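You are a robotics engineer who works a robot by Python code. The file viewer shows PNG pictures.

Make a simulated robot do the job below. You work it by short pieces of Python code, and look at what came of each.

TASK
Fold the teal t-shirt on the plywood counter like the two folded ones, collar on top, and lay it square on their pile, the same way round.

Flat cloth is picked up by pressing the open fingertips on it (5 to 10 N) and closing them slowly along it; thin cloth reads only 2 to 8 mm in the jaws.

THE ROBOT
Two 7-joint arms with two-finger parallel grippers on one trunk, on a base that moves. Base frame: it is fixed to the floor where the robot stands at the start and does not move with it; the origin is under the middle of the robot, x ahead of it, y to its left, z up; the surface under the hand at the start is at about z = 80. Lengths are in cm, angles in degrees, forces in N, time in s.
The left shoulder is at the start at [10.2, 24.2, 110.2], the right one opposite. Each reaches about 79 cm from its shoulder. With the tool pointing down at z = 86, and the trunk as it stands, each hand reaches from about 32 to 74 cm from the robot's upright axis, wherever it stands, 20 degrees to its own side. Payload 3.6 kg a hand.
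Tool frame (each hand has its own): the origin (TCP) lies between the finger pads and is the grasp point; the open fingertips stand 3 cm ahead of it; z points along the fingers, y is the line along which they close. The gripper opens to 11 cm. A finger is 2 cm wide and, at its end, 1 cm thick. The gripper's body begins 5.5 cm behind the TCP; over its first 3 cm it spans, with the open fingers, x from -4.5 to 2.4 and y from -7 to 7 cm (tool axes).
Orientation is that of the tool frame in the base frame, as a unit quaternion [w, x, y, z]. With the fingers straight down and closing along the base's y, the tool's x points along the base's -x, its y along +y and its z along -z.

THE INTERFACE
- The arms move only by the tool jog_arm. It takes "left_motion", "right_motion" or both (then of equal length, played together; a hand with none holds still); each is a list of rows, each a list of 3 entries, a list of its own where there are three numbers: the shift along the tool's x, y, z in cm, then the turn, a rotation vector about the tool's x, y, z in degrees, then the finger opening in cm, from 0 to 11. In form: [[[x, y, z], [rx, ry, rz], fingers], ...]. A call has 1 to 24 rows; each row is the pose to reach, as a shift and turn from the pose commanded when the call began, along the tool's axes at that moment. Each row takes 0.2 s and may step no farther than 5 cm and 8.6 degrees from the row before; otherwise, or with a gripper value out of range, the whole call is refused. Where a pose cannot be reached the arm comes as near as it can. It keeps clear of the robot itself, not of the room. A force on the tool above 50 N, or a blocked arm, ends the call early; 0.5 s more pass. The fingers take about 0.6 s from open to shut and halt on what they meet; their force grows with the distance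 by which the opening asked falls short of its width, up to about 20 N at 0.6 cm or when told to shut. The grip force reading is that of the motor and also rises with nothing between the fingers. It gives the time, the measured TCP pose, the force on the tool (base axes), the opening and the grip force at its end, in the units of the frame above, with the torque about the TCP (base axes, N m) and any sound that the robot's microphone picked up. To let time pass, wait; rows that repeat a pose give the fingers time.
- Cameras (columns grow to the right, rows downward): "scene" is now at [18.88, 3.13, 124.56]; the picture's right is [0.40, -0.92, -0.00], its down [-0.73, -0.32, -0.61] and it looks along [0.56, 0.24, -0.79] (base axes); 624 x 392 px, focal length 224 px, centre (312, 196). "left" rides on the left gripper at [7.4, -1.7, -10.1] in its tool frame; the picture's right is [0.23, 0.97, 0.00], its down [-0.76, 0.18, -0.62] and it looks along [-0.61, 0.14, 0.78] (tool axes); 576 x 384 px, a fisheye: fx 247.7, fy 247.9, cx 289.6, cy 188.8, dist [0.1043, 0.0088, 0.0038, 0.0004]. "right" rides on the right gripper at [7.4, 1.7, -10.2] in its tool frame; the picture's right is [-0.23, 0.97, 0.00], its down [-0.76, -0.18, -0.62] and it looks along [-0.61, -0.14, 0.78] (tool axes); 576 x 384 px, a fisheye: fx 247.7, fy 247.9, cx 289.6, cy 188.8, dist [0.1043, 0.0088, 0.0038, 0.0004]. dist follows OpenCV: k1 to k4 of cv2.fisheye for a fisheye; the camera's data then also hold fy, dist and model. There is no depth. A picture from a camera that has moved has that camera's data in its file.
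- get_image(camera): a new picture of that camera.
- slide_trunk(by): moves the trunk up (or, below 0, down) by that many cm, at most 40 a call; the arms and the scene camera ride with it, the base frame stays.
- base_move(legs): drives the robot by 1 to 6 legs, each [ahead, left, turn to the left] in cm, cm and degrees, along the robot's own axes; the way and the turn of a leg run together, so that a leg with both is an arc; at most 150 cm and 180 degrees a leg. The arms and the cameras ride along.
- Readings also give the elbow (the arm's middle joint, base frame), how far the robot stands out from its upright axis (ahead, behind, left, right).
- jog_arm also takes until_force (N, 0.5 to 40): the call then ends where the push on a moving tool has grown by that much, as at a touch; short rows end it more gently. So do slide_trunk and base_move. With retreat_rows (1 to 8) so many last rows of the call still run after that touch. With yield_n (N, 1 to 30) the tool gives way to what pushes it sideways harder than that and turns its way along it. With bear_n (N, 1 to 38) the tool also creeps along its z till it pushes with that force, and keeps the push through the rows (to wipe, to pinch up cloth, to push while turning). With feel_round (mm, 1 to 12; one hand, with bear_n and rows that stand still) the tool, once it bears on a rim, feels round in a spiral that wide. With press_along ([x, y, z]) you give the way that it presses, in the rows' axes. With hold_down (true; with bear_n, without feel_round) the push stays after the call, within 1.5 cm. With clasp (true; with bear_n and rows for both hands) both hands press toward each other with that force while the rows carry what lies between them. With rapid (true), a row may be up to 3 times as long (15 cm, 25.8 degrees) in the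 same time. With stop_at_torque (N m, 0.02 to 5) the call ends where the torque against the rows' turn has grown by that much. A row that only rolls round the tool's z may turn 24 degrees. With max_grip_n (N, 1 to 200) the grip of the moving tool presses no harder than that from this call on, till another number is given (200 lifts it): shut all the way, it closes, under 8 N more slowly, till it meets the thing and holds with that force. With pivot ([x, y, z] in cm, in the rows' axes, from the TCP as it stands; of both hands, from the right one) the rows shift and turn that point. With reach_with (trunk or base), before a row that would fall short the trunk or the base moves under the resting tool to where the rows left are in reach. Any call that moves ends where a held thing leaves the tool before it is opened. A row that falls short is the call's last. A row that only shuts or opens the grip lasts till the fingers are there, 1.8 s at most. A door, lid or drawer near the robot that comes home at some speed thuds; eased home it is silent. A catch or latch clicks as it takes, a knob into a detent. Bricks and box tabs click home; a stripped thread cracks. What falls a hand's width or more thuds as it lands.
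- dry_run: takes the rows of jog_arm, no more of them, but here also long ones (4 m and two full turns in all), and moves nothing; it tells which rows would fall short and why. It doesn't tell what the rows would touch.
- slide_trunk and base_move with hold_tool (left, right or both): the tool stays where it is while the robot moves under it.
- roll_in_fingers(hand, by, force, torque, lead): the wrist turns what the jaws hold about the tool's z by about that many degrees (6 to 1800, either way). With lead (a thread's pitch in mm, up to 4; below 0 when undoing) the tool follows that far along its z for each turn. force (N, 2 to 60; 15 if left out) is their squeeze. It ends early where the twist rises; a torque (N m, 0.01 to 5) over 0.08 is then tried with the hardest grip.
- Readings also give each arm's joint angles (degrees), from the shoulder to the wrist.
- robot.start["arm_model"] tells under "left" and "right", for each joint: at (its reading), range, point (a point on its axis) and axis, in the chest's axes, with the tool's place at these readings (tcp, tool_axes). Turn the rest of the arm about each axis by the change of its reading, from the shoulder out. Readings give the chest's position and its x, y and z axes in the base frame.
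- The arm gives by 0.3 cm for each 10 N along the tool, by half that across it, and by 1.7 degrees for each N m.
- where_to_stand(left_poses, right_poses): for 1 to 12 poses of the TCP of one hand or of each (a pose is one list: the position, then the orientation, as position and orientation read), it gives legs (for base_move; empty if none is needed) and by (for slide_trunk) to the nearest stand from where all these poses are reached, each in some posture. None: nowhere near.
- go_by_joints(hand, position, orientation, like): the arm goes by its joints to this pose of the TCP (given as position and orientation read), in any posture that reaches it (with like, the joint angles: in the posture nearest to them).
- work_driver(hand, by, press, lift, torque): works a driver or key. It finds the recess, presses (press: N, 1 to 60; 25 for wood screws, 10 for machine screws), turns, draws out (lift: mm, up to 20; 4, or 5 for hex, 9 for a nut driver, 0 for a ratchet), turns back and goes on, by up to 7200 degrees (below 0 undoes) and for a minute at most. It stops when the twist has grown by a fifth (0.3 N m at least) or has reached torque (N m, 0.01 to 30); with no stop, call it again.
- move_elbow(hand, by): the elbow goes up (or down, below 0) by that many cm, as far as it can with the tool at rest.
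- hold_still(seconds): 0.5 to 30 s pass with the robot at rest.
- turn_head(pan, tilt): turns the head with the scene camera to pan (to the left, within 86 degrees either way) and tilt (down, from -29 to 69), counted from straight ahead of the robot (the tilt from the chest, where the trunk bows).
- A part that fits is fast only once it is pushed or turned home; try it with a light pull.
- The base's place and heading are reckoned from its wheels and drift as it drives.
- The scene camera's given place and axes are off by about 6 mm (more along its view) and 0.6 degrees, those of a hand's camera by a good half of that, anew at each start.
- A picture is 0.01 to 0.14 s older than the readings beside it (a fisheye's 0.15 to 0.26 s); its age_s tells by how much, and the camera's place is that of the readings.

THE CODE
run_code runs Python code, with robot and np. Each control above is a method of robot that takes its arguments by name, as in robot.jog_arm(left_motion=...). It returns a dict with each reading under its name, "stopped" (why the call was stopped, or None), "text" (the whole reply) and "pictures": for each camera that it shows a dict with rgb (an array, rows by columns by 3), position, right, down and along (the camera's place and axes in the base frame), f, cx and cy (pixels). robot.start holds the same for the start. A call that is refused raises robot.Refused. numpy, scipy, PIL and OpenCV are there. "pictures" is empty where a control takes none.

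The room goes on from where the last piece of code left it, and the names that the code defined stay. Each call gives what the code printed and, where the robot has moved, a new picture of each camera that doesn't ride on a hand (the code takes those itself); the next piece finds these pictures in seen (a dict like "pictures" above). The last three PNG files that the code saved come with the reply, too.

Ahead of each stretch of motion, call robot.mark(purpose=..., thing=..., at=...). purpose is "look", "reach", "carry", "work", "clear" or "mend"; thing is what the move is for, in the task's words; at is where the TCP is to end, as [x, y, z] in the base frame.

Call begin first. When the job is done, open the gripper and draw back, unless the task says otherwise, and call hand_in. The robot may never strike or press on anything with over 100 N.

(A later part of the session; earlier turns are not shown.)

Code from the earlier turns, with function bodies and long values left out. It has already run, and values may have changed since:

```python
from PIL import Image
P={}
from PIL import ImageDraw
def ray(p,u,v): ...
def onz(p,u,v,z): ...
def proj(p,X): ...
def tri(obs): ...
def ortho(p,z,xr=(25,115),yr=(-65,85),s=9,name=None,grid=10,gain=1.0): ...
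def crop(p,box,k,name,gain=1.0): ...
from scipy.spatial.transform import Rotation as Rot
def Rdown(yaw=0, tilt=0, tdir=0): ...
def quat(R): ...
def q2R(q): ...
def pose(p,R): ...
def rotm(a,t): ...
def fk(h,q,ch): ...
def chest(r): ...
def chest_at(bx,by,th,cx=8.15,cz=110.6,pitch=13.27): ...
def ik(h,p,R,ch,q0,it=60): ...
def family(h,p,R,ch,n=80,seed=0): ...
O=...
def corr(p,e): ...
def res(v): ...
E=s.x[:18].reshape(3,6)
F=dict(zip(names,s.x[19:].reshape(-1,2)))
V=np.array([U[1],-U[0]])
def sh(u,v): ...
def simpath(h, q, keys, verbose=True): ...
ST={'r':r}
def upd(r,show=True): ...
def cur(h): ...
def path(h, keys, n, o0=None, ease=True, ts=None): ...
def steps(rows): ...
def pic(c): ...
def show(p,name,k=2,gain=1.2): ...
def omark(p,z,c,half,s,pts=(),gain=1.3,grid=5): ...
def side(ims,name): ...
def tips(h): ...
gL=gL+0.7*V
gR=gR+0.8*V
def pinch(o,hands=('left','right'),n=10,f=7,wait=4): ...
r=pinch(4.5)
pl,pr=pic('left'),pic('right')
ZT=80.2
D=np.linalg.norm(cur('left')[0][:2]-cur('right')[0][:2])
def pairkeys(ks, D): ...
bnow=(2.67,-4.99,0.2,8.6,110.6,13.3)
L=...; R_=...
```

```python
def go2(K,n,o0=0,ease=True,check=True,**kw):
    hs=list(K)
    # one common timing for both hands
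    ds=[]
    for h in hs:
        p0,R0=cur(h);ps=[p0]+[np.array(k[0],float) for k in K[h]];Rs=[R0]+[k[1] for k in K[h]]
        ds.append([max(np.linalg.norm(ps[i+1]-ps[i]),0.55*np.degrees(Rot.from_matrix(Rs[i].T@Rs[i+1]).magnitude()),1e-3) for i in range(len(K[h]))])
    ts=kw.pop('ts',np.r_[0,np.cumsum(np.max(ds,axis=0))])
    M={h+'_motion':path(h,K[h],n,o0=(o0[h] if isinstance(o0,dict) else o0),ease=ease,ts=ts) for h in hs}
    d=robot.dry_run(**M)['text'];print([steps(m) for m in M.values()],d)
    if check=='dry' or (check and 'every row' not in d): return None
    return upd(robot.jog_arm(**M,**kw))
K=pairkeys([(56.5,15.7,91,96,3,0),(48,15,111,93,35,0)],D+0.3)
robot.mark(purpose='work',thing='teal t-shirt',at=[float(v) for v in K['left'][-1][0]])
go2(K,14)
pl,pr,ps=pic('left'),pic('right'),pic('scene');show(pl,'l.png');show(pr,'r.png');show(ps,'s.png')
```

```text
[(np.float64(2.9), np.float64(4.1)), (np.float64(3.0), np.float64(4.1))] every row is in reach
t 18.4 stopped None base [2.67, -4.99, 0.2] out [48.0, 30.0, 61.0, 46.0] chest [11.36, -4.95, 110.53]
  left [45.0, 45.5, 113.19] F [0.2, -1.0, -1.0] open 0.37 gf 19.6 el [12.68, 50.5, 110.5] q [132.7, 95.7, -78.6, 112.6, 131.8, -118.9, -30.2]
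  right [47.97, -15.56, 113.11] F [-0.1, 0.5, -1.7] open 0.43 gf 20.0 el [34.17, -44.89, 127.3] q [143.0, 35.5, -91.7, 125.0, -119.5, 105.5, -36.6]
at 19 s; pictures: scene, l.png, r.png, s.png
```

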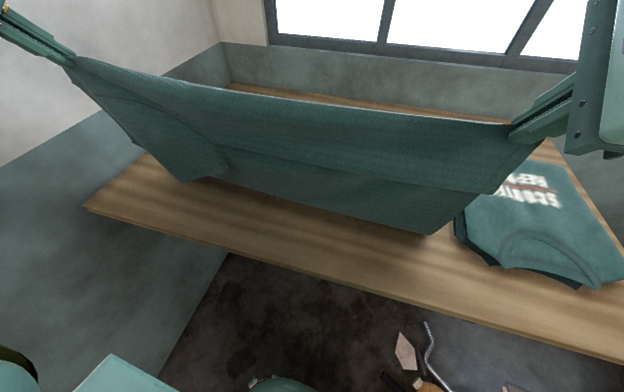

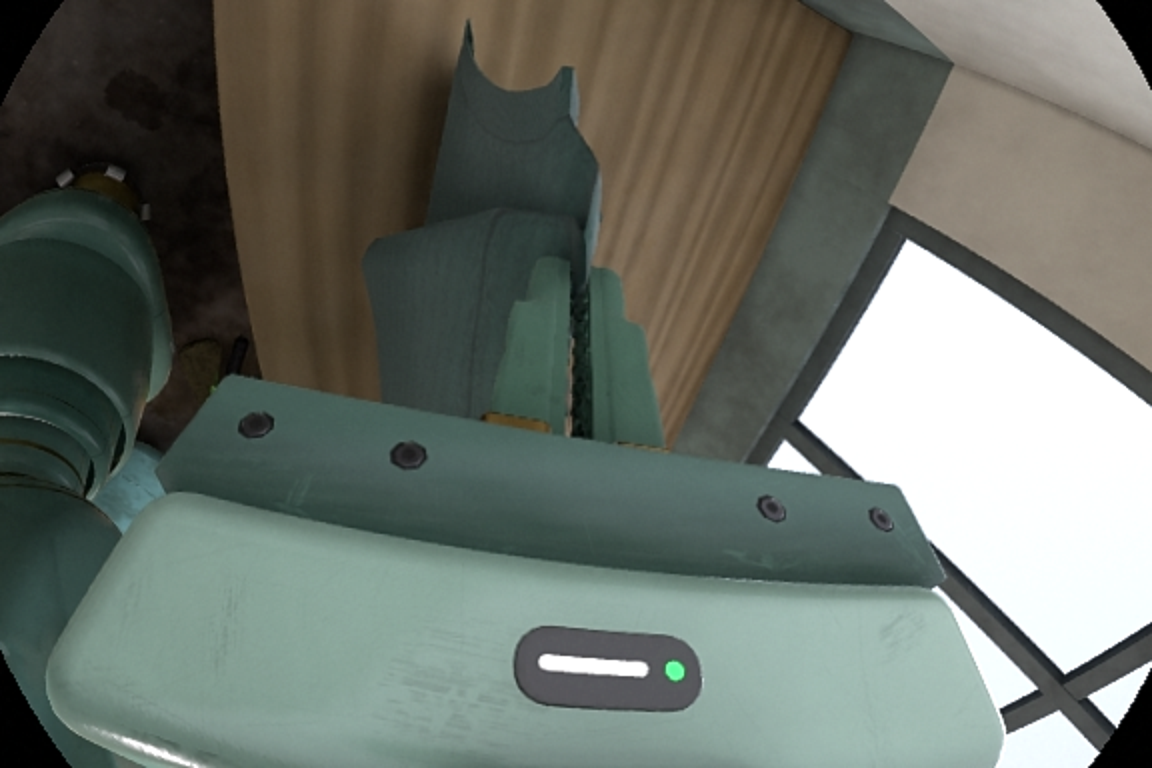

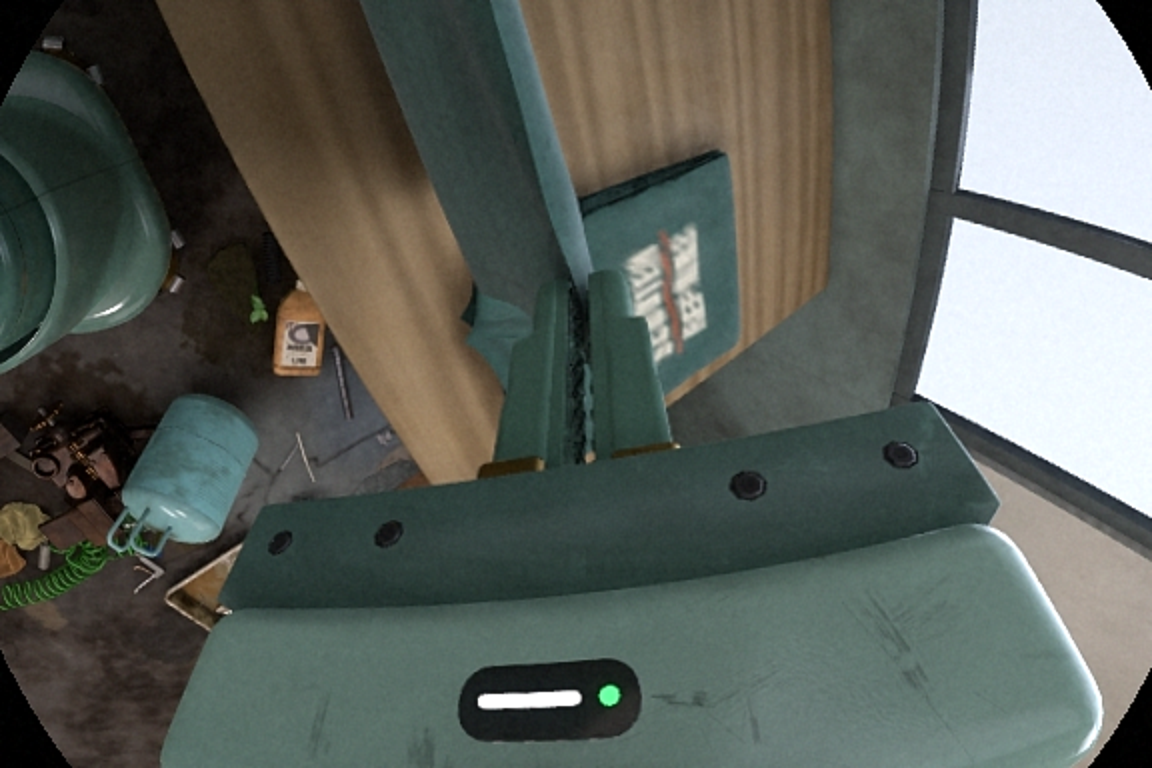

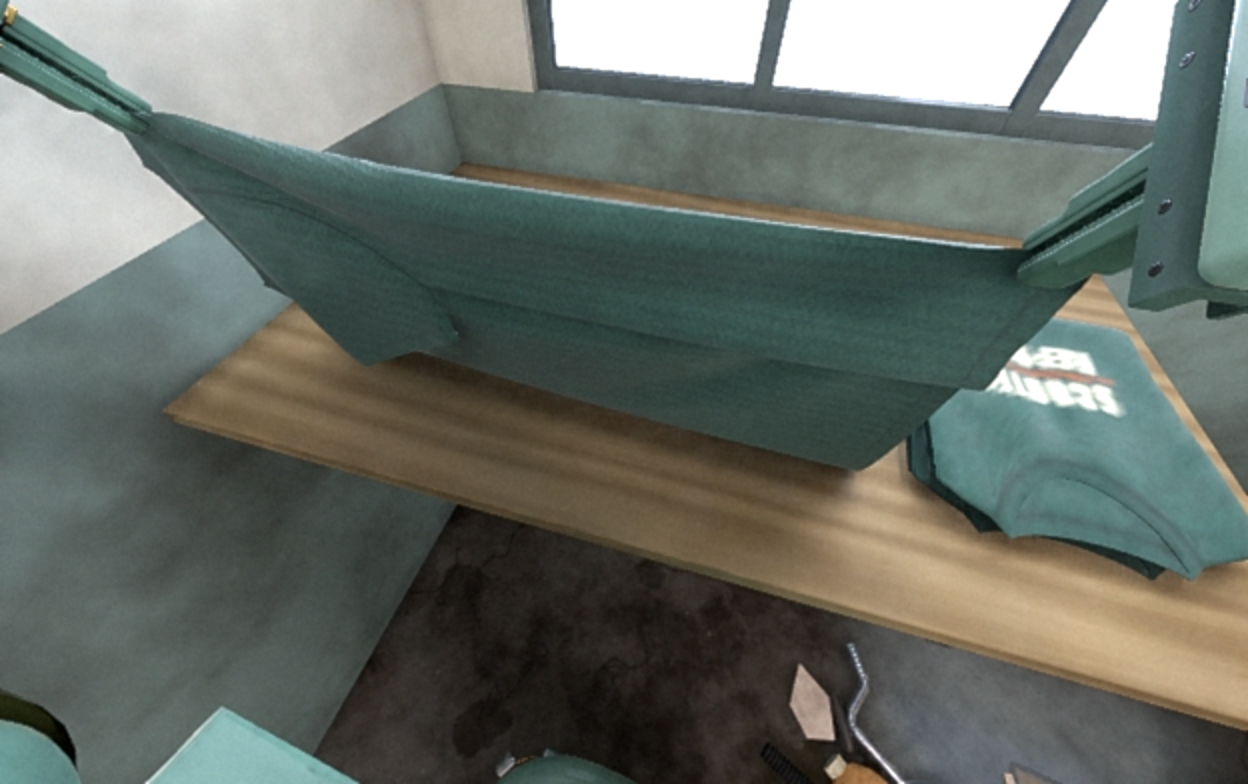

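```python
K=pairkeys([(40,14.8,124,91,58,0),(33.5,14.8,131,90,72,0)],D+0.7)
robot.mark(purpose='work',thing='teal t-shirt',at=[float(v) for v in K['left'][-1][0]])
go2(K,12)
pl,pr,ps=pic('left'),pic('right'),pic('scene');show(pl,'l.png');show(pr,'r.png');show(ps,'s.png')
```

```text
[(np.float64(2.4), np.float64(3.9)), (np.float64(2.6), np.float64(3.8))] every row is in reach
t 22.0 stopped None base [2.67, -4.99, 0.2] out [31.0, 30.0, 62.0, 45.0] chest [11.3, -4.95, 110.67]
  left [30.6, 45.49, 131.9] F [-0.2, -1.6, -1.1] open 0.37 gf 20.3 el [9.49, 50.3, 109.4] q [147.8, 99.9, -49.0, 113.1, 144.2, -125.9, -30.2]
  right [30.72, -16.02, 131.99] F [-0.6, 0.8, -1.4] open 0.42 gf 19.8 el [23.41, -42.9, 136.5] q [169.4, 30.9, -64.0, 130.3, -134.8, 143.2, -46.0]
at 22 s; pictures: scene, l.png, r.png, s.png
```

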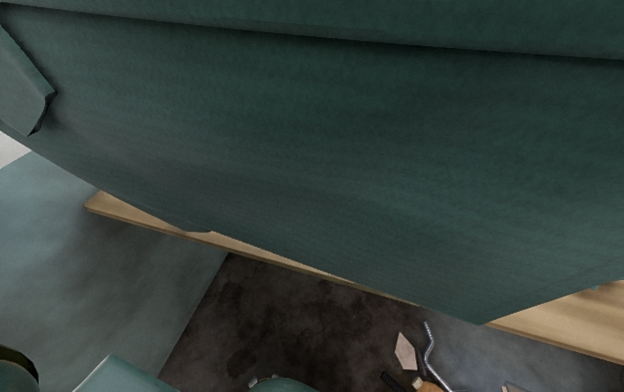

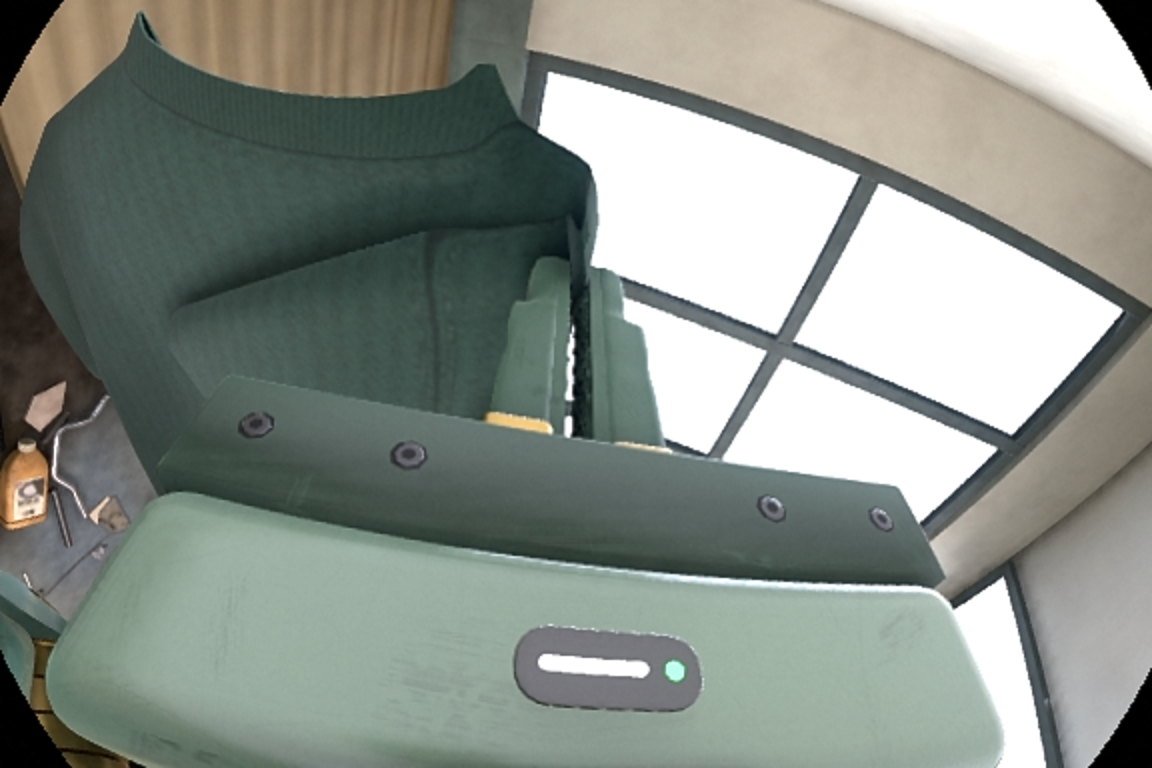

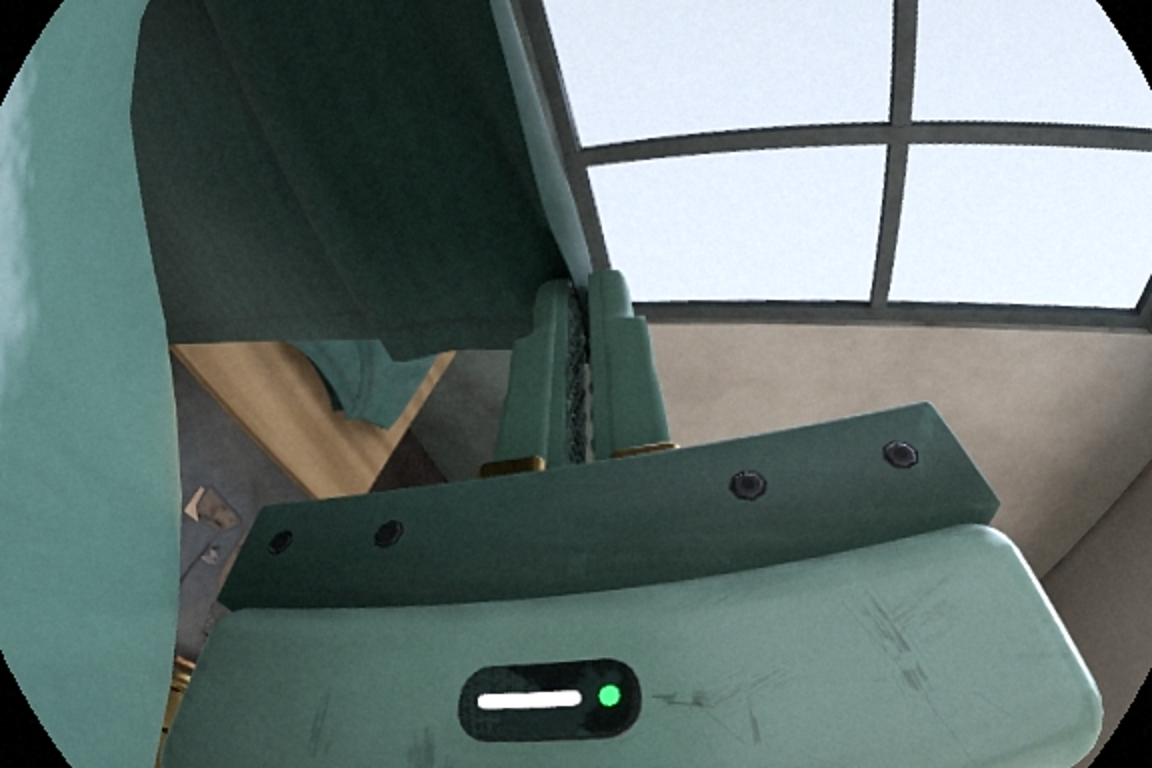

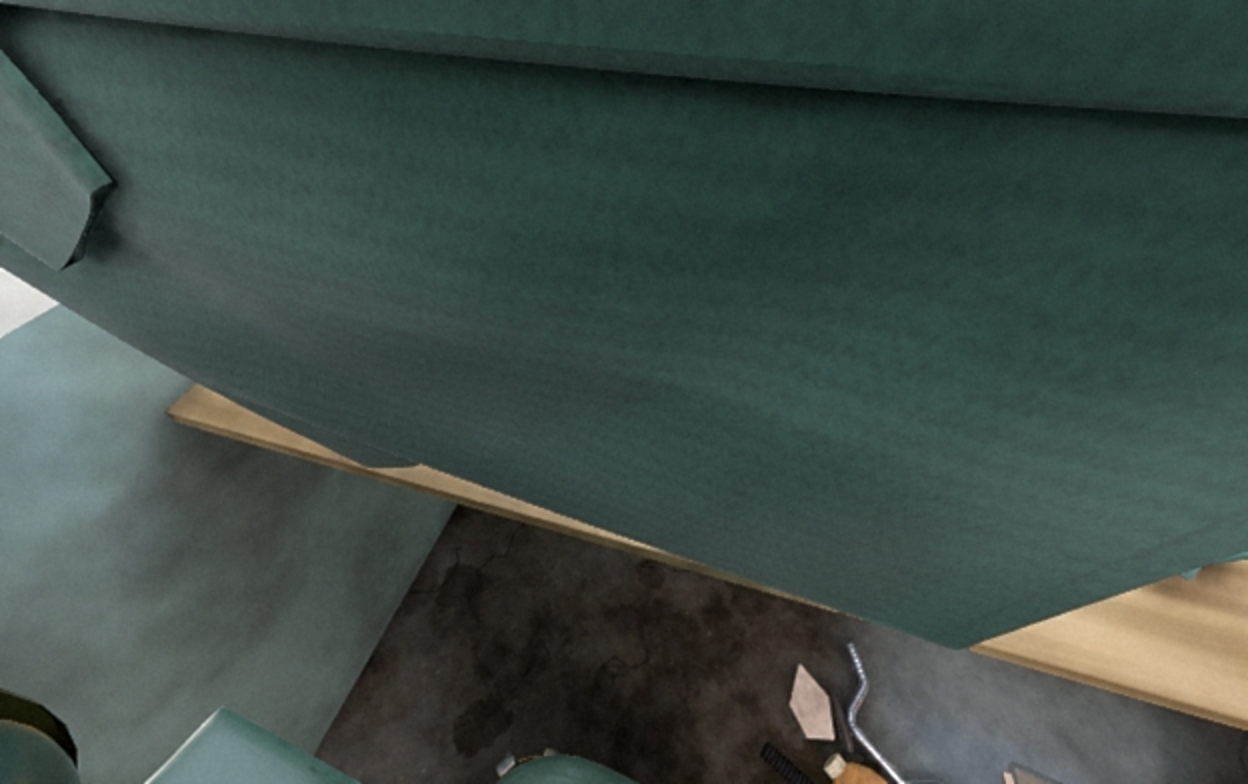

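```python
crop(ps,(70,170,270,270),6,'a.png',1.8)
crop(pl,(0,0,140,250),4,'b.png',1.8)
for uv in ((370,467),(420,465),(960,650)):
    print([onz(ps,uv[0]/2,uv[1]/2,z) for z in (80.5,83,88,94)])
print(onz(ps,360/2,467/2,80.2),onz(ps,165/2,411/2,80.2))
```

```text
[array([37.74, 32.65, 80.5 ]), array([36.9 , 30.63, 83.  ]), array([35.22, 26.6 , 88.  ]), array([33.2 , 21.76, 94.  ])]
[array([39.85, 27.65, 80.5 ]), array([38.88, 25.92, 83.  ]), array([36.96, 22.47, 88.  ]), array([34.64, 18.33, 94.  ])]
[array([ 40.42, -26.56,  80.5 ]), array([ 39.43, -25.15,  83.  ]), array([ 37.43, -22.32,  88.  ]), array([ 35.04, -18.94,  94.  ])]
[37.46 33.93 80.2 ] [35.65 61.61 80.2 ]
at 22 s; pictures: a.png, b.png
```

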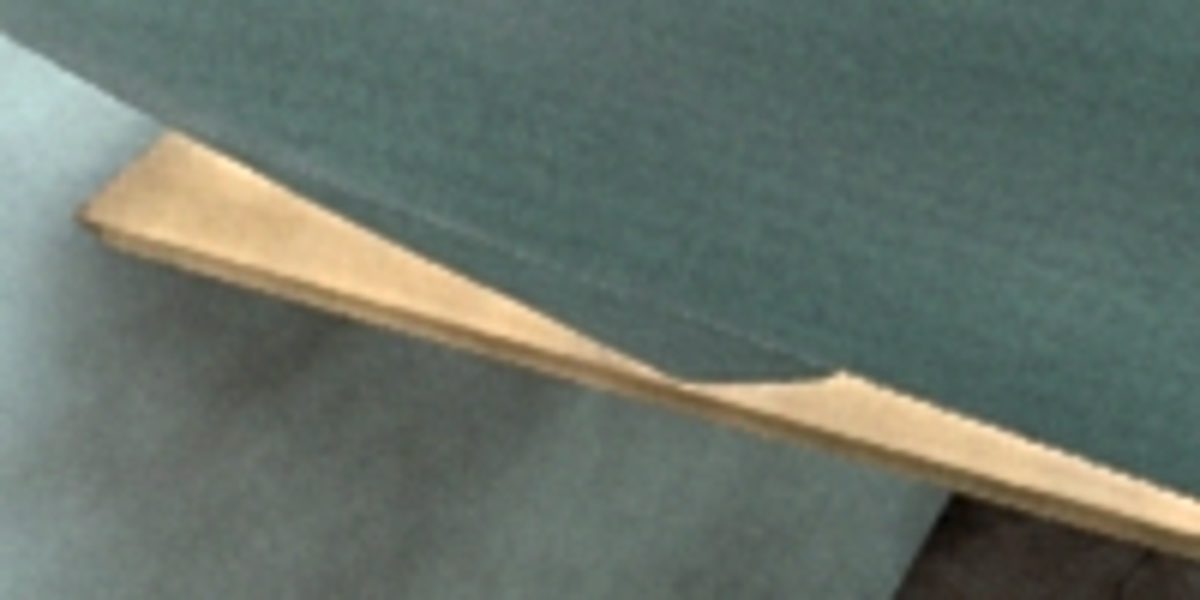

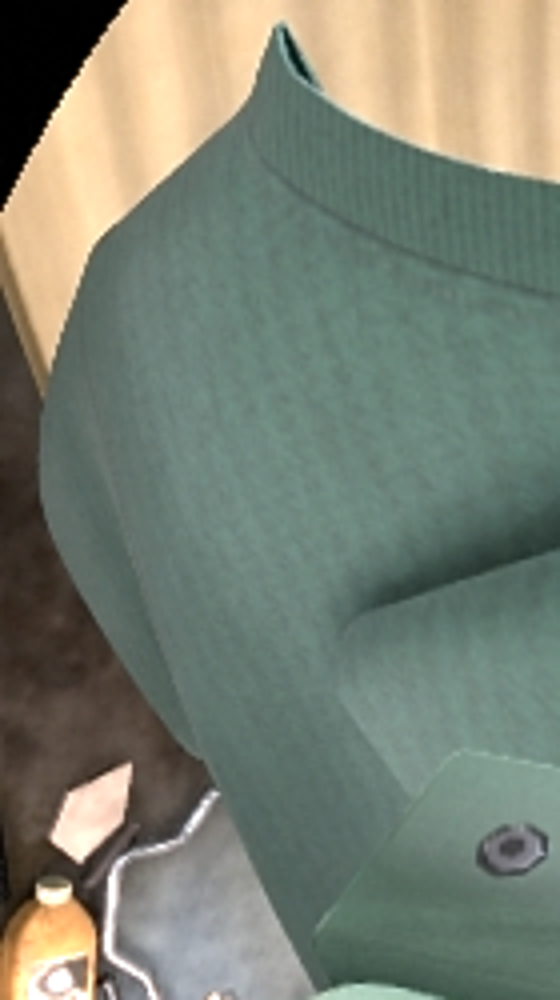

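```python
print(tri([(ps,183.0,233.5),(pl,10,120)]),tri([(ps,183.0,233.5),(pl,10.5,126)]))
print(proj(pl,[[37.46,33.9,80.2],[35.65,61.6,80.2],[36.5,48,80.2]]))
K=pairkeys([(31.5,14.8,126,90,66,0),(31.5,14.8,118,90,55,0),(44,14.8,102,90,25,0),(61,14.8,90,90,15,0)],D+0.7)
for h in K: simpath(h,ST['r'][h+'_joint angles'],[(*cur(h),bnow)]+[(k[0],k[1],bnow) for k in K[h]])
go2(K,24,check='dry')
```

```text
(array([36.53, 32.67, 80.75]), [array([-2.4,  3.9]), array([ 5.2, -1.5])]) (array([36.12, 31.94, 81.62]), [array([-2.8,  4.5]), array([ 5.9, -1.7])])
[[ 16.55 109.61]
 [-35.03 -69.07]
 [-12.11  28.65]]
left [ 29.  46. 127.] q [ 146.  107.  -50.  117.  151. -129.  -30.] el [  6.  50. 107.] err 0.0 maxy 50
left [ 29.  46. 120.] q [ 145.  116.  -58.  124.  153. -129.  -33.] el [  3.  48. 104.] err 0.0 maxy 50
left [ 43.  46. 105.] q [ 136.  102.  -93.  118.  129. -116.  -36.] el [ 10.  50. 108.] err 0.0 maxy 50
left [60. 46. 93.] q [ 119.   69. -110.   80.  118.  -84.  -56.] el [ 26.  47. 113.] err 0.0 maxy 51
right [ 29. -16. 127.] q [ 166.   28.  -59.  136. -130.  148.  -39.] el [ 25. -41. 136.] err 0.0 maxy -41
right [ 29. -16. 120.] q [ 153.   22.  -54.  144. -126.  150.  -26.] el [ 31. -39. 134.] err 0.0 maxy -39
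right [ 43. -16. 105.] q [ 120.   35.  -78.  136. -133.  124.  -32.] el [ 39. -44. 119.] err 0.7 maxy -39
right [ 60. -16.  93.] q [ 104.   29.  -89.   97. -136.  104.  -54.] el [ 42. -42. 110.] err 0.0 maxy -42
[(np.float64(3.1), np.float64(4.1)), (np.float64(3.1), np.float64(4.1))] right hand would fall short: row 2, 3, 4, 5, 6, 7, 8, 9, 10, 11, 12, 13, 14, 15, 16, 17, 18, 19, 20, 21, 22, 23, 24 (row 2: the arm would meet the robot's body; short by 1.3 cm and 1.0 degrees; another posture of the arm reaches the last pose; with reach_with the robot looks for a place from which the rows are in reach)
at 24 s; pictures: scene
```

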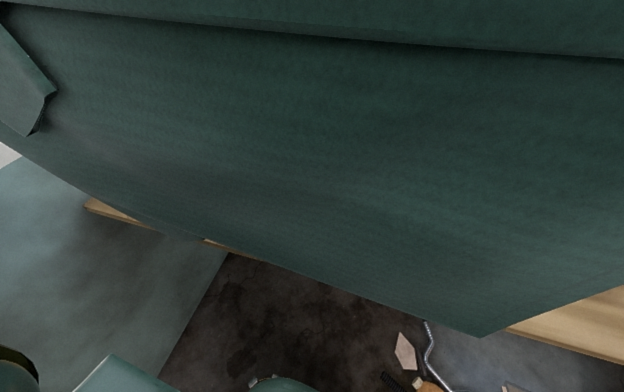

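```python
ps=pic('scene');crop(ps,(70,170,270,270),6,'a.png',1.8)
DD=D+0.7
for ks in ([(33.8,14.8,126,92,60,0),(34.5,14.8,119,94,42,0),(45,14.8,102,92,20,0),(61,14.8,90,90,15,0)],
           [(34.5,14.8,126,94,60,0),(35.5,14.8,119,97,42,0),(46,14.8,102,94,20,0),(61,14.8,90,90,15,0)]):
    K=pairkeys(ks,DD)
    for h in K: simpath(h,ST['r'][h+'_joint angles'],[(*cur(h),bnow)]+[(k[0],k[1],bnow) for k in K[h]])
    go2(K,24,check='dry')
```

```text
left [ 30.  46. 128.] q [ 140.  102.  -46.  115.  154. -137.  -21.] el [  8.  50. 109.] err 0.0 maxy 50
left [ 30.  45. 121.] q [ 124.  107.  -43.  118.  164. -145.  -14.] el [  5.  50. 110.] err 0.0 maxy 50
left [ 43.  46. 105.] q [ 125.   99.  -84.  115.  133. -120.  -31.] el [ 11.  50. 110.] err 0.0 maxy 50
left [60. 46. 93.] q [110.  70. -98.  80. 116. -89. -54.] el [ 26.  48. 111.] err 0.0 maxy 51
right [ 32. -16. 128.] q [ 160.   31.  -61.  132. -130.  143.  -44.] el [ 28. -43. 134.] err 0.0 maxy -43
right [ 35. -16. 121.] q [ 145.   31.  -60.  133. -124.  141.  -42.] el [ 33. -43. 130.] err 0.0 maxy -43
right [ 45. -16. 105.] q [ 116.   35.  -75.  129. -133.  126.  -43.] el [ 40. -45. 117.] err 0.0 maxy -43
right [ 60. -16.  93.] q [ 101.   29.  -85.   97. -140.  108.  -56.] el [ 42. -42. 109.] err 0.0 maxy -42
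[(np.float64(3.4), np.float64(5.4)), (np.float64(3.0), np.float64(5.4))] right hand would fall short: row 3, 4 (row 3: the arm would meet the robot's body; short by 1.3 cm and 3.0 degrees; another posture of the arm reaches the last pose; with reach_with the robot looks for a place from which the rows are in reach)
left [ 30.  45. 128.] q [ 139.  102.  -44.  116.  155. -139.  -18.] el [  8.  50. 109.] err 0.0 maxy 50
left [ 30.  45. 121.] q [ 122.  108.  -40.  120.  164. -145.  -10.] el [  5.  49. 110.] err 0.0 maxy 50
left [ 43.  45. 105.] q [ 124.   99.  -83.  116.  133. -120.  -29.] el [ 11.  50. 110.] err 0.0 maxy 50
left [60. 46. 93.] q [109.  70. -96.  80. 116. -89. -54.] el [ 26.  48. 111.] err 0.0 maxy 51
right [ 34. -16. 128.] q [ 157.   33.  -62.  132. -131.  140.  -45.] el [ 29. -44. 133.] err 0.0 maxy -43
right [ 37. -16. 121.] q [ 142.   33.  -62.  132. -126.  136.  -46.] el [ 34. -44. 128.] err 0.0 maxy -44
right [ 47. -16. 105.] q [ 115.   35.  -77.  126. -133.  124.  -47.] el [ 40. -45. 117.] err 0.0 maxy -44
right [ 60. -16.  93.] q [ 101.   29.  -85.   97. -140.  107.  -56.] el [ 42. -42. 109.] err 0.0 maxy -42
[(np.float64(3.5), np.float64(5.5)), (np.float64(2.9), np.float64(5.5))] every row is in reach
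at 24 s; pictures: scene, a.png
```

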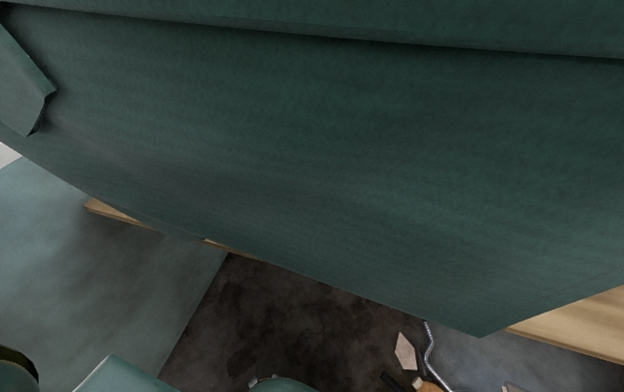

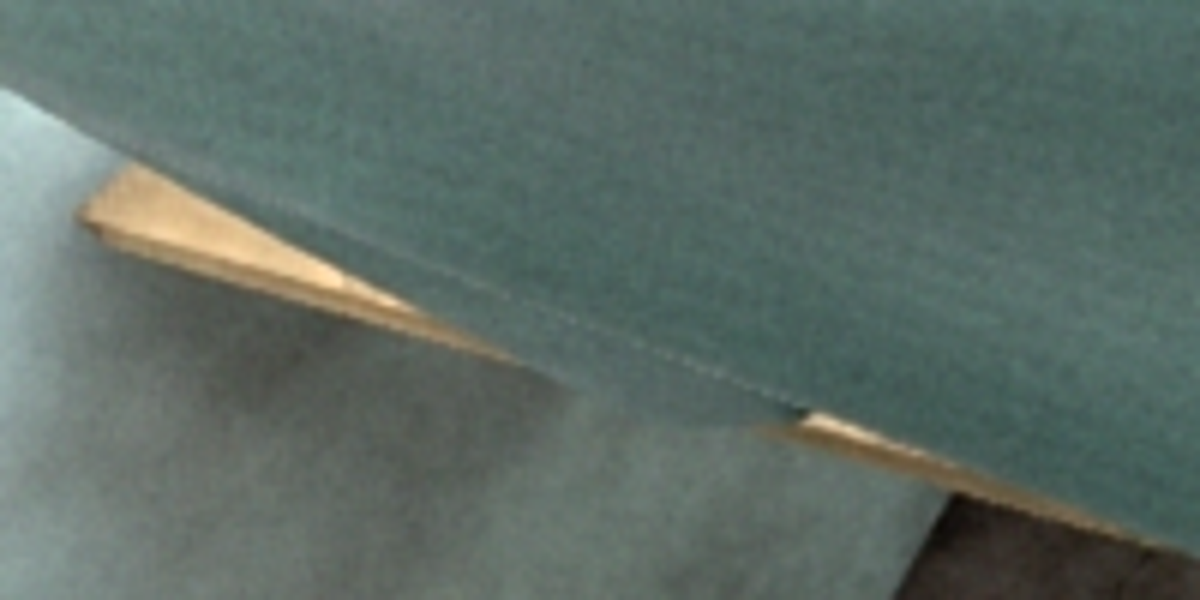

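```python
K=pairkeys([(34.5,14.8,126,94,60,0),(35.5,14.8,119,97,42,0),(46,14.8,103,94,22,0),(64,14.8,91,90,20,0)],DD)
robot.mark(purpose='work',thing='teal t-shirt',at=[83.0,45.5,84.5])
r=go2(K,24)
pl,pr,ps=pic('left'),pic('right'),pic('scene');show(pl,'l.png');show(pr,'r.png');show(ps,'s.png')
```

```text
[(np.float64(3.6), np.float64(5.6)), (np.float64(3.0), np.float64(5.6))] every row is in reach
t 29.7 stopped None base [2.67, -4.99, 0.2] out [63.0, 30.0, 61.0, 42.0] chest [11.33, -4.96, 110.63]
  left [63.0, 45.51, 93.79] F [-0.1, -1.1, -0.7] open 0.37 gf 19.6 el [27.58, 47.0, 109.68] q [99.7, 67.8, -82.2, 76.9, 110.5, -88.6, -55.1]
  right [62.95, -16.11, 93.83] F [-0.3, 1.3, -0.7] open 0.4 gf 20.4 el [42.19, -41.19, 109.92] q [102.2, 28.1, -85.9, 94.6, -141.8, 103.5, -55.3]
at 30 s; pictures: scene, l.png, r.png, s.png
```

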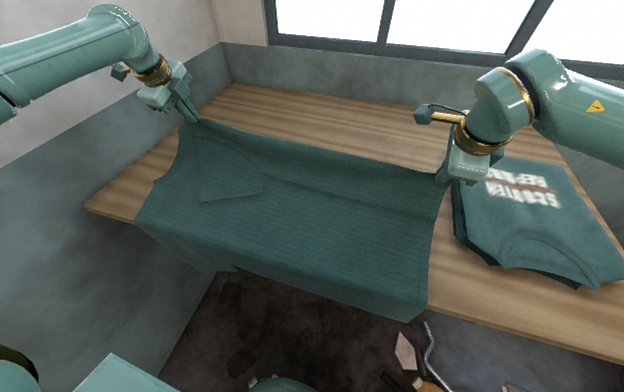

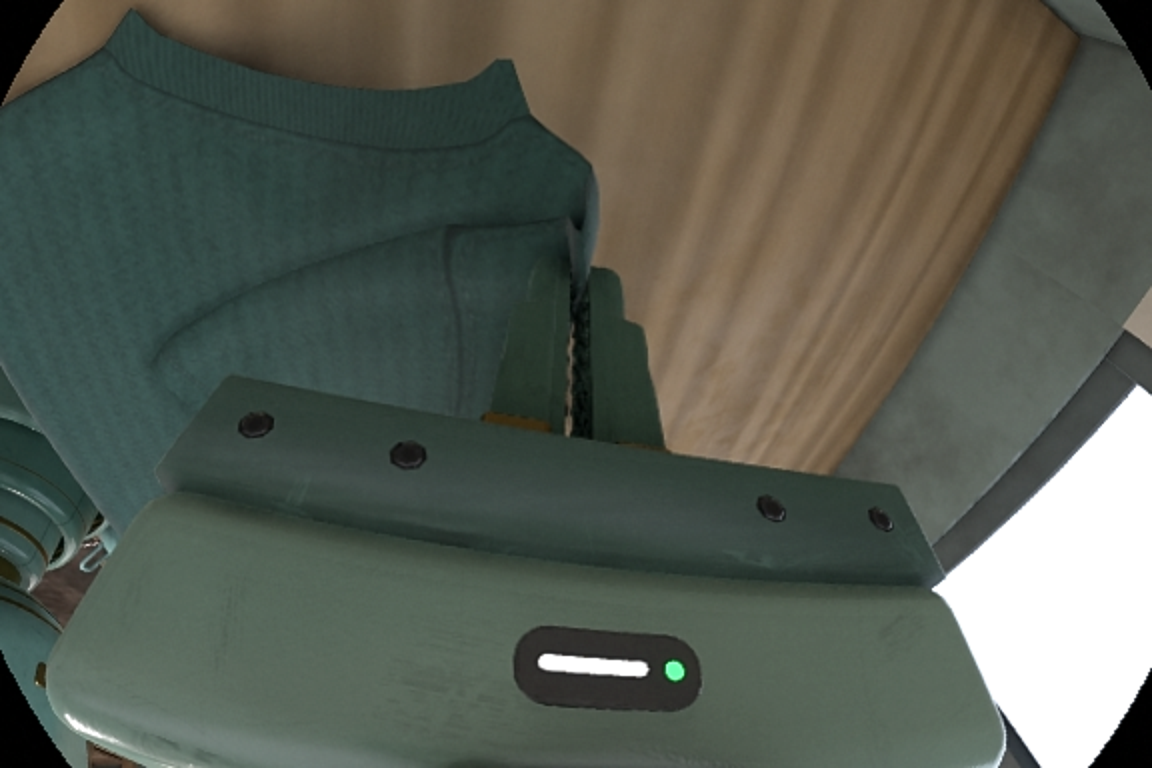

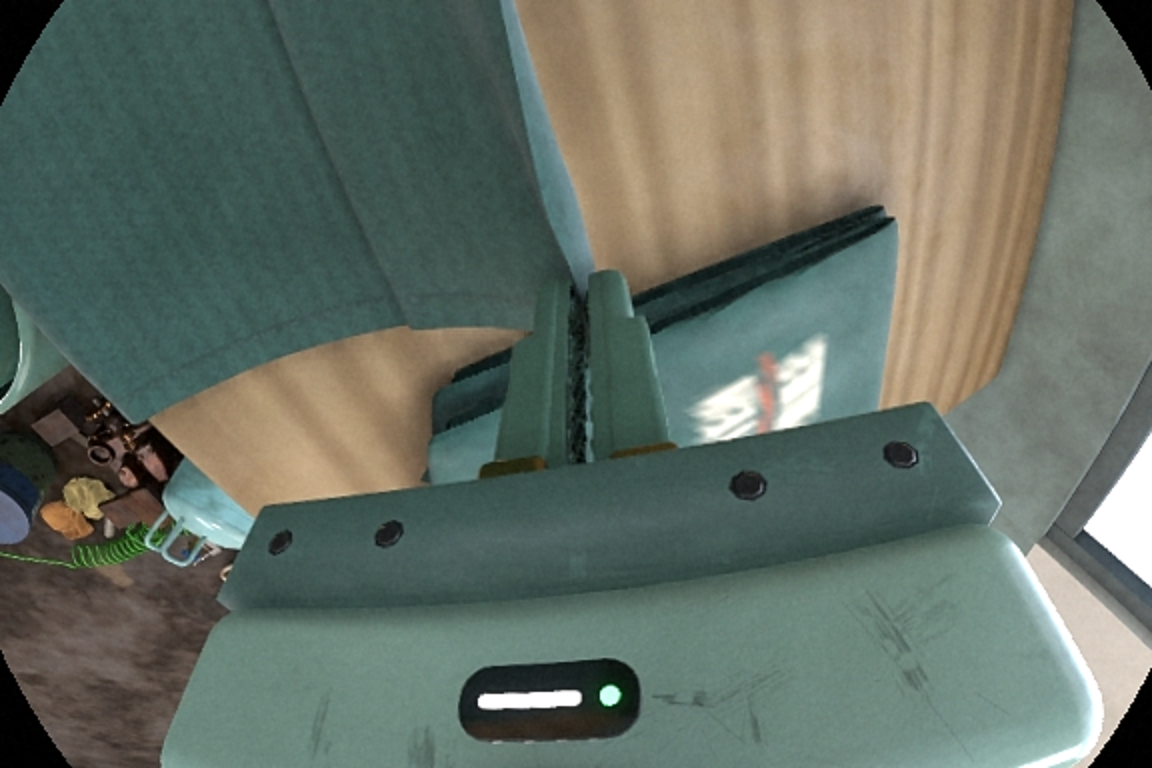

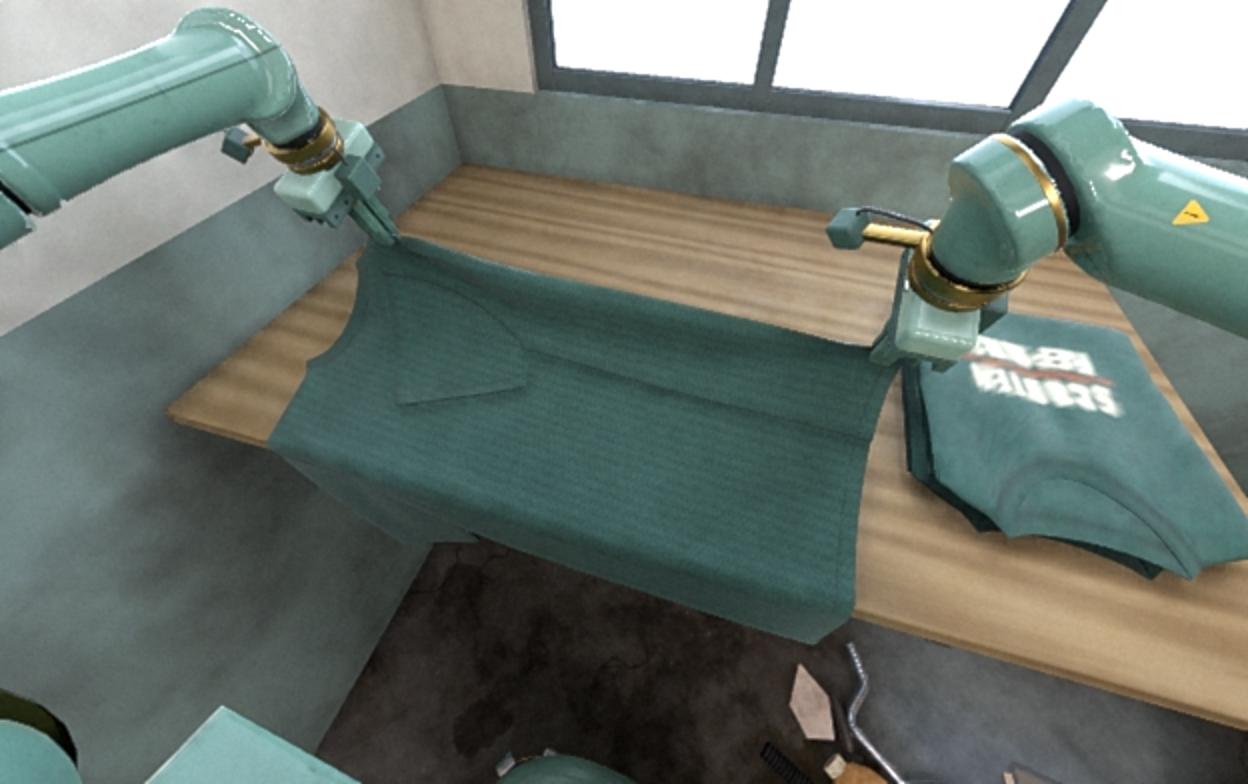

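```python
robot.mark(purpose='work',thing='teal t-shirt',at=[83.3,45.5,84.6])
upd(robot.base_move(legs=[[12.3,0,0]]))
K=pairkeys([(81,14.8,86,90,25,0),(84.8,14.8,82.0,90,28,0)],DD-0.3)
r=go2(K,8)
pl,pr,ps=pic('left'),pic('right'),pic('scene');show(pl,'l.png');show(pr,'r.png')
ortho(ps,80.5,xr=(25,105),yr=(-55,65),s=10,name='s.png',gain=1.3)
```

```text
t 32.5 stopped None base [15.22, -4.86, -0.0] out [63.0, 32.0, 61.0, 42.0] chest [23.78, -4.91, 110.65]
  left [75.44, 45.52, 93.81] F [0.1, -1.0, -0.7] open 0.37 gf 20.3 el [40.0, 46.99, 109.71] q [99.7, 67.8, -82.2, 76.9, 110.5, -88.6, -55.1]
  right [75.4, -16.14, 93.82] F [-0.4, 0.7, -0.9] open 0.4 gf 20.2 el [54.5, -41.18, 109.91] q [102.2, 28.1, -85.9, 94.5, -141.7, 103.5, -55.4]
[(np.float64(1.9), np.float64(1.4)), (np.float64(1.9), np.float64(1.3))] every row is in reach
t 34.9 stopped None base [15.19, -4.86, -0.0] out [70.0, 32.0, 61.0, 39.0] chest [23.74, -4.91, 110.62]
  left [83.34, 45.48, 84.61] F [-0.5, -0.4, -0.3] open 0.37 gf 20.2 el [45.69, 42.72, 105.21] q [87.8, 53.8, -79.5, 54.7, 100.8, -64.3, -72.3]
  right [83.32, -15.85, 84.61] F [-0.6, 0.3, -0.5] open 0.4 gf 19.9 el [55.3, -37.38, 104.68] q [92.6, 20.8, -89.2, 74.6, -146.2, 81.8, -53.4]
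at 35 s; pictures: scene, l.png, r.png, s.png
```

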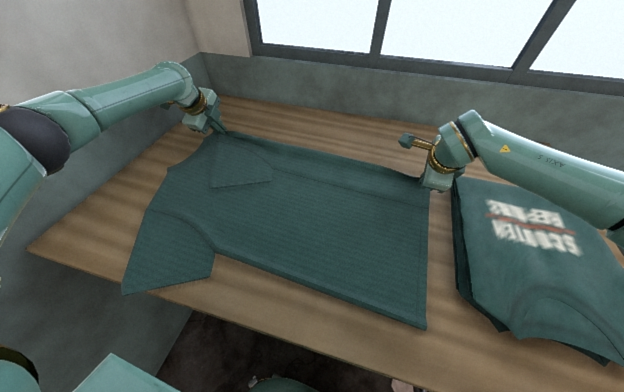

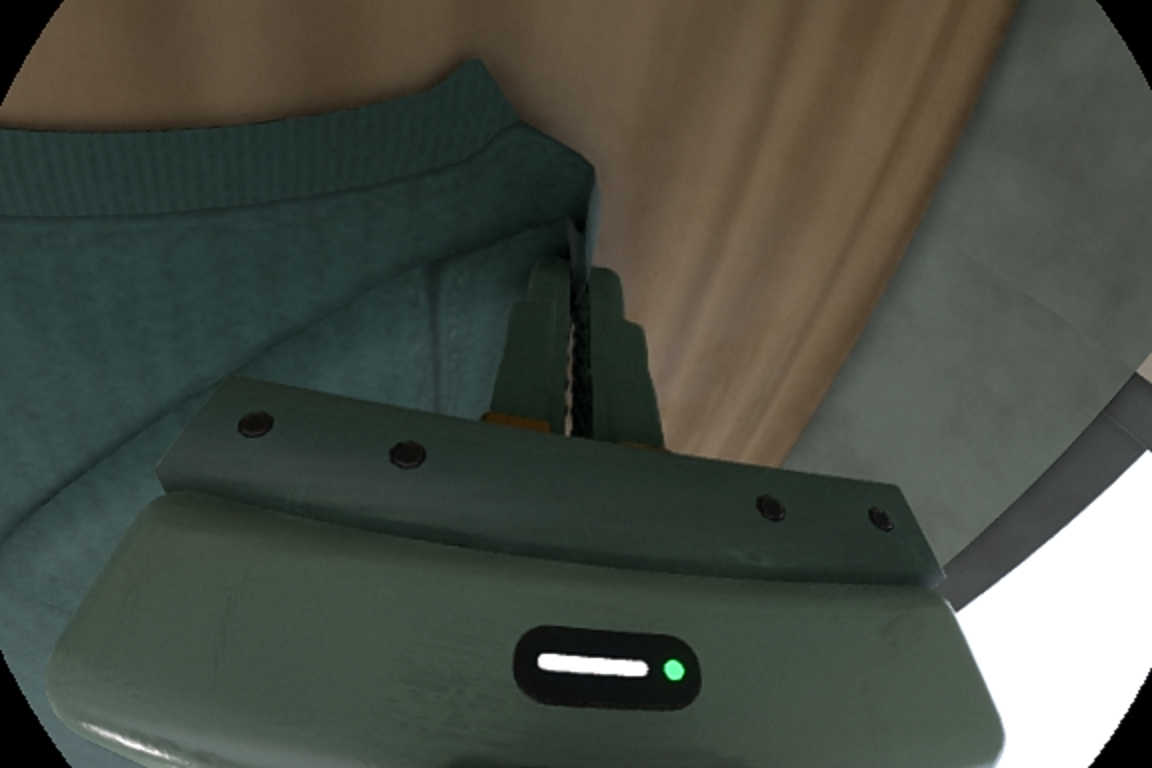

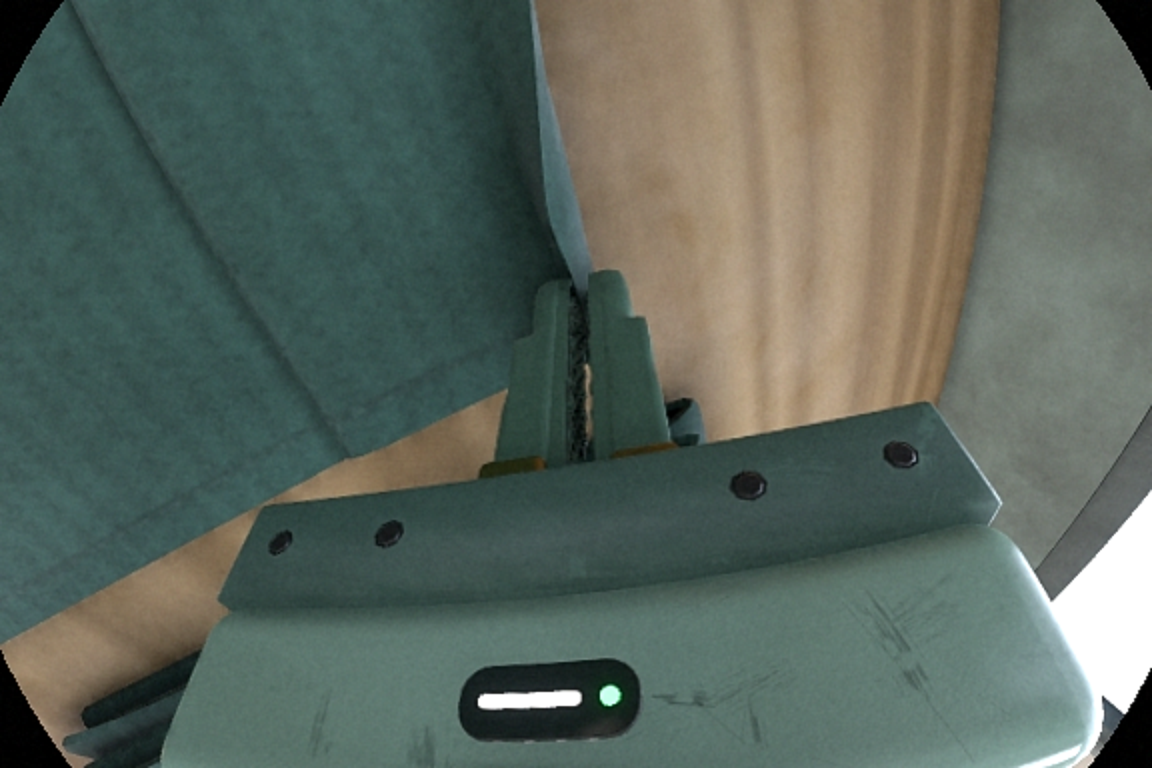

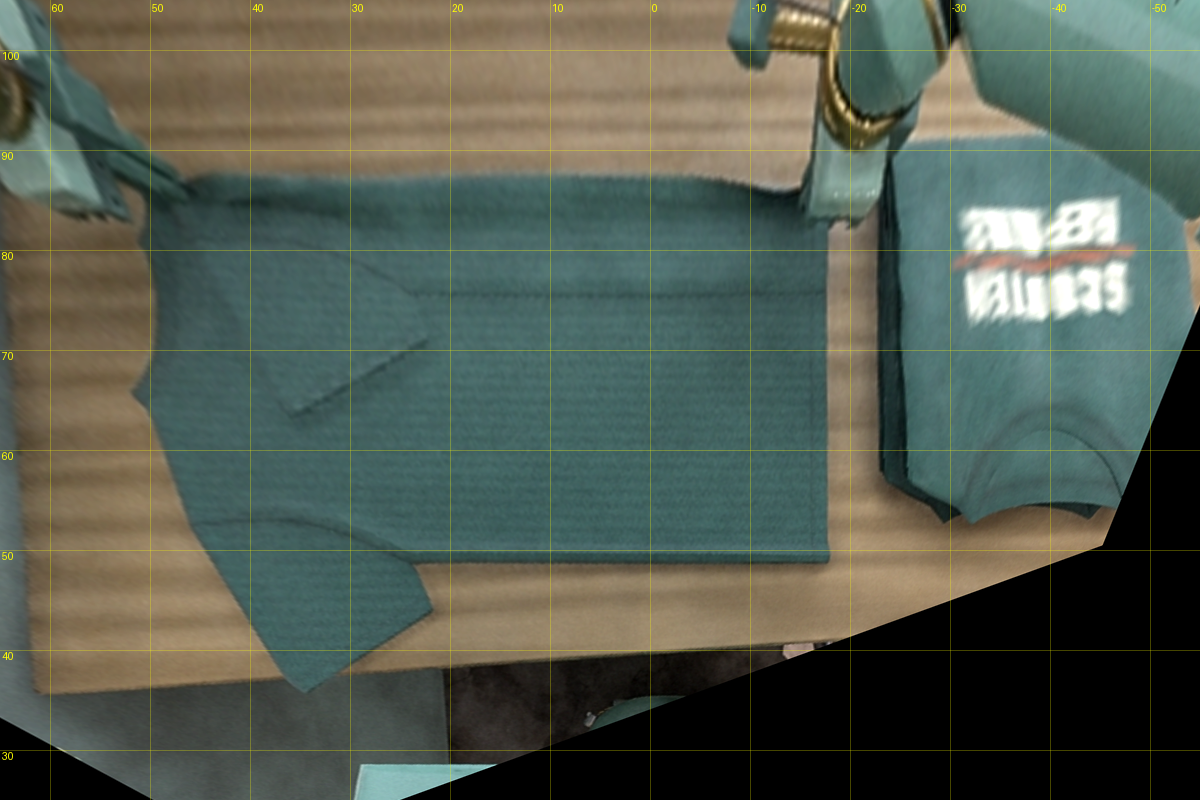

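```python
gL=np.array([41.6,33.6]);gR=np.array([51.7,-15.5])
pL,RL=cur('left');pR,RR=cur('right')
K={'left':[(pL+[0.2,0,0.4],RL,2.6),(pL+[-0.5,0,5.5],RL,3.2)],'right':[(pR+[0.2,0,0.4],RR,2.6),(pR+[-0.5,0,5.5],RR,3.2)]}
robot.mark(purpose='clear',thing='teal t-shirt',at=[float(v) for v in K['left'][-1][0]])
K['left']+=[(np.array([62,39,93.]),Rdown(-90,10),4),(np.array([45,34,90.]),Rdown(-90),4),(np.array([*gL,86.0]),Rdown(-90),4)]
K['right']+=[(np.array([67,-15.7,93.]),Rdown(-90,10),4),(np.array([54,-15.5,90.]),Rdown(-90),4),(np.array([*gR,86.0]),Rdown(-90),4)]
bnow=(15.19,-4.86,0,8.55,110.6,13.3)
for h in K: simpath(h,ST['r'][h+'_joint angles'],[(*cur(h),bnow)]+[(k[0],k[1],bnow) for k in K[h]])
r=go2(K,24,o0=0.4,ts=[0,7,14,35,53,60])
pl,pr,ps=pic('left'),pic('right'),pic('scene')
ortho(ps,80.5,xr=(25,105),yr=(-55,65),s=10,name='s.png',gain=1.3)
side([omark(pl,80.4,gL,18,18,tips('left')),omark(pr,80.4,gR,18,18,tips('right'))],'a.png')
```

```text
left [84. 45. 85.] q [ 88.  53. -79.  54. 101. -65. -72.] el [ 46.  43. 105.] err 0.0 maxy 43
left [83. 45. 90.] q [ 93.  57. -79.  60. 103. -72. -67.] el [ 45.  44. 107.] err 0.0 maxy 44
left [62. 39. 93.] q [ 100.   84.  -84.  112.  118. -101.  -30.] el [ 32.  50. 110.] err 0.0 maxy 50
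left [45. 34. 90.] q [  97.  104.  -87.  144.  121. -105.  -17.] el [ 21.  50. 111.] err 0.0 maxy 51
left [42. 34. 86.] q [ 83. 107. -88. 144. 110. -91. -26.] el [ 20.  50. 112.] err 1.6 maxy 50
right [ 84. -16.  85.] q [  93.   21.  -89.   74. -146.   82.  -54.] el [ 55. -37. 105.] err 0.0 maxy -37
right [ 83. -16.  90.] q [  99.   22.  -89.   79. -144.   88.  -56.] el [ 56. -38. 108.] err 0.0 maxy -37
right [ 67. -16.  93.] q [ 104.   32.  -88.  107. -133.  109.  -49.] el [ 54. -43. 111.] err 0.0 maxy -39
right [ 54. -16.  90.] q [  98.   35.  -87.  128. -131.  114.  -34.] el [ 53. -44. 108.] err 0.0 maxy -43
right [ 52. -16.  86.] q [  93.   35.  -91.  132. -137.  111.  -29.] el [ 52. -44. 105.] err 0.0 maxy -44
[(np.float64(4.1), np.float64(2.6)), (np.float64(2.9), np.float64(2.6))] left hand would fall short: row 20, 21, 22, 23, 24 (row 20: joint 4 at its end (1 is at the shoulder); short by 0.6 cm and 0.0 degrees; the last pose is in reach with the trunk moved by 5.0 cm; with reach_with the robot looks for a place from which the rows are in reach)
at 35 s; pictures: scene, s.png, a.png
```

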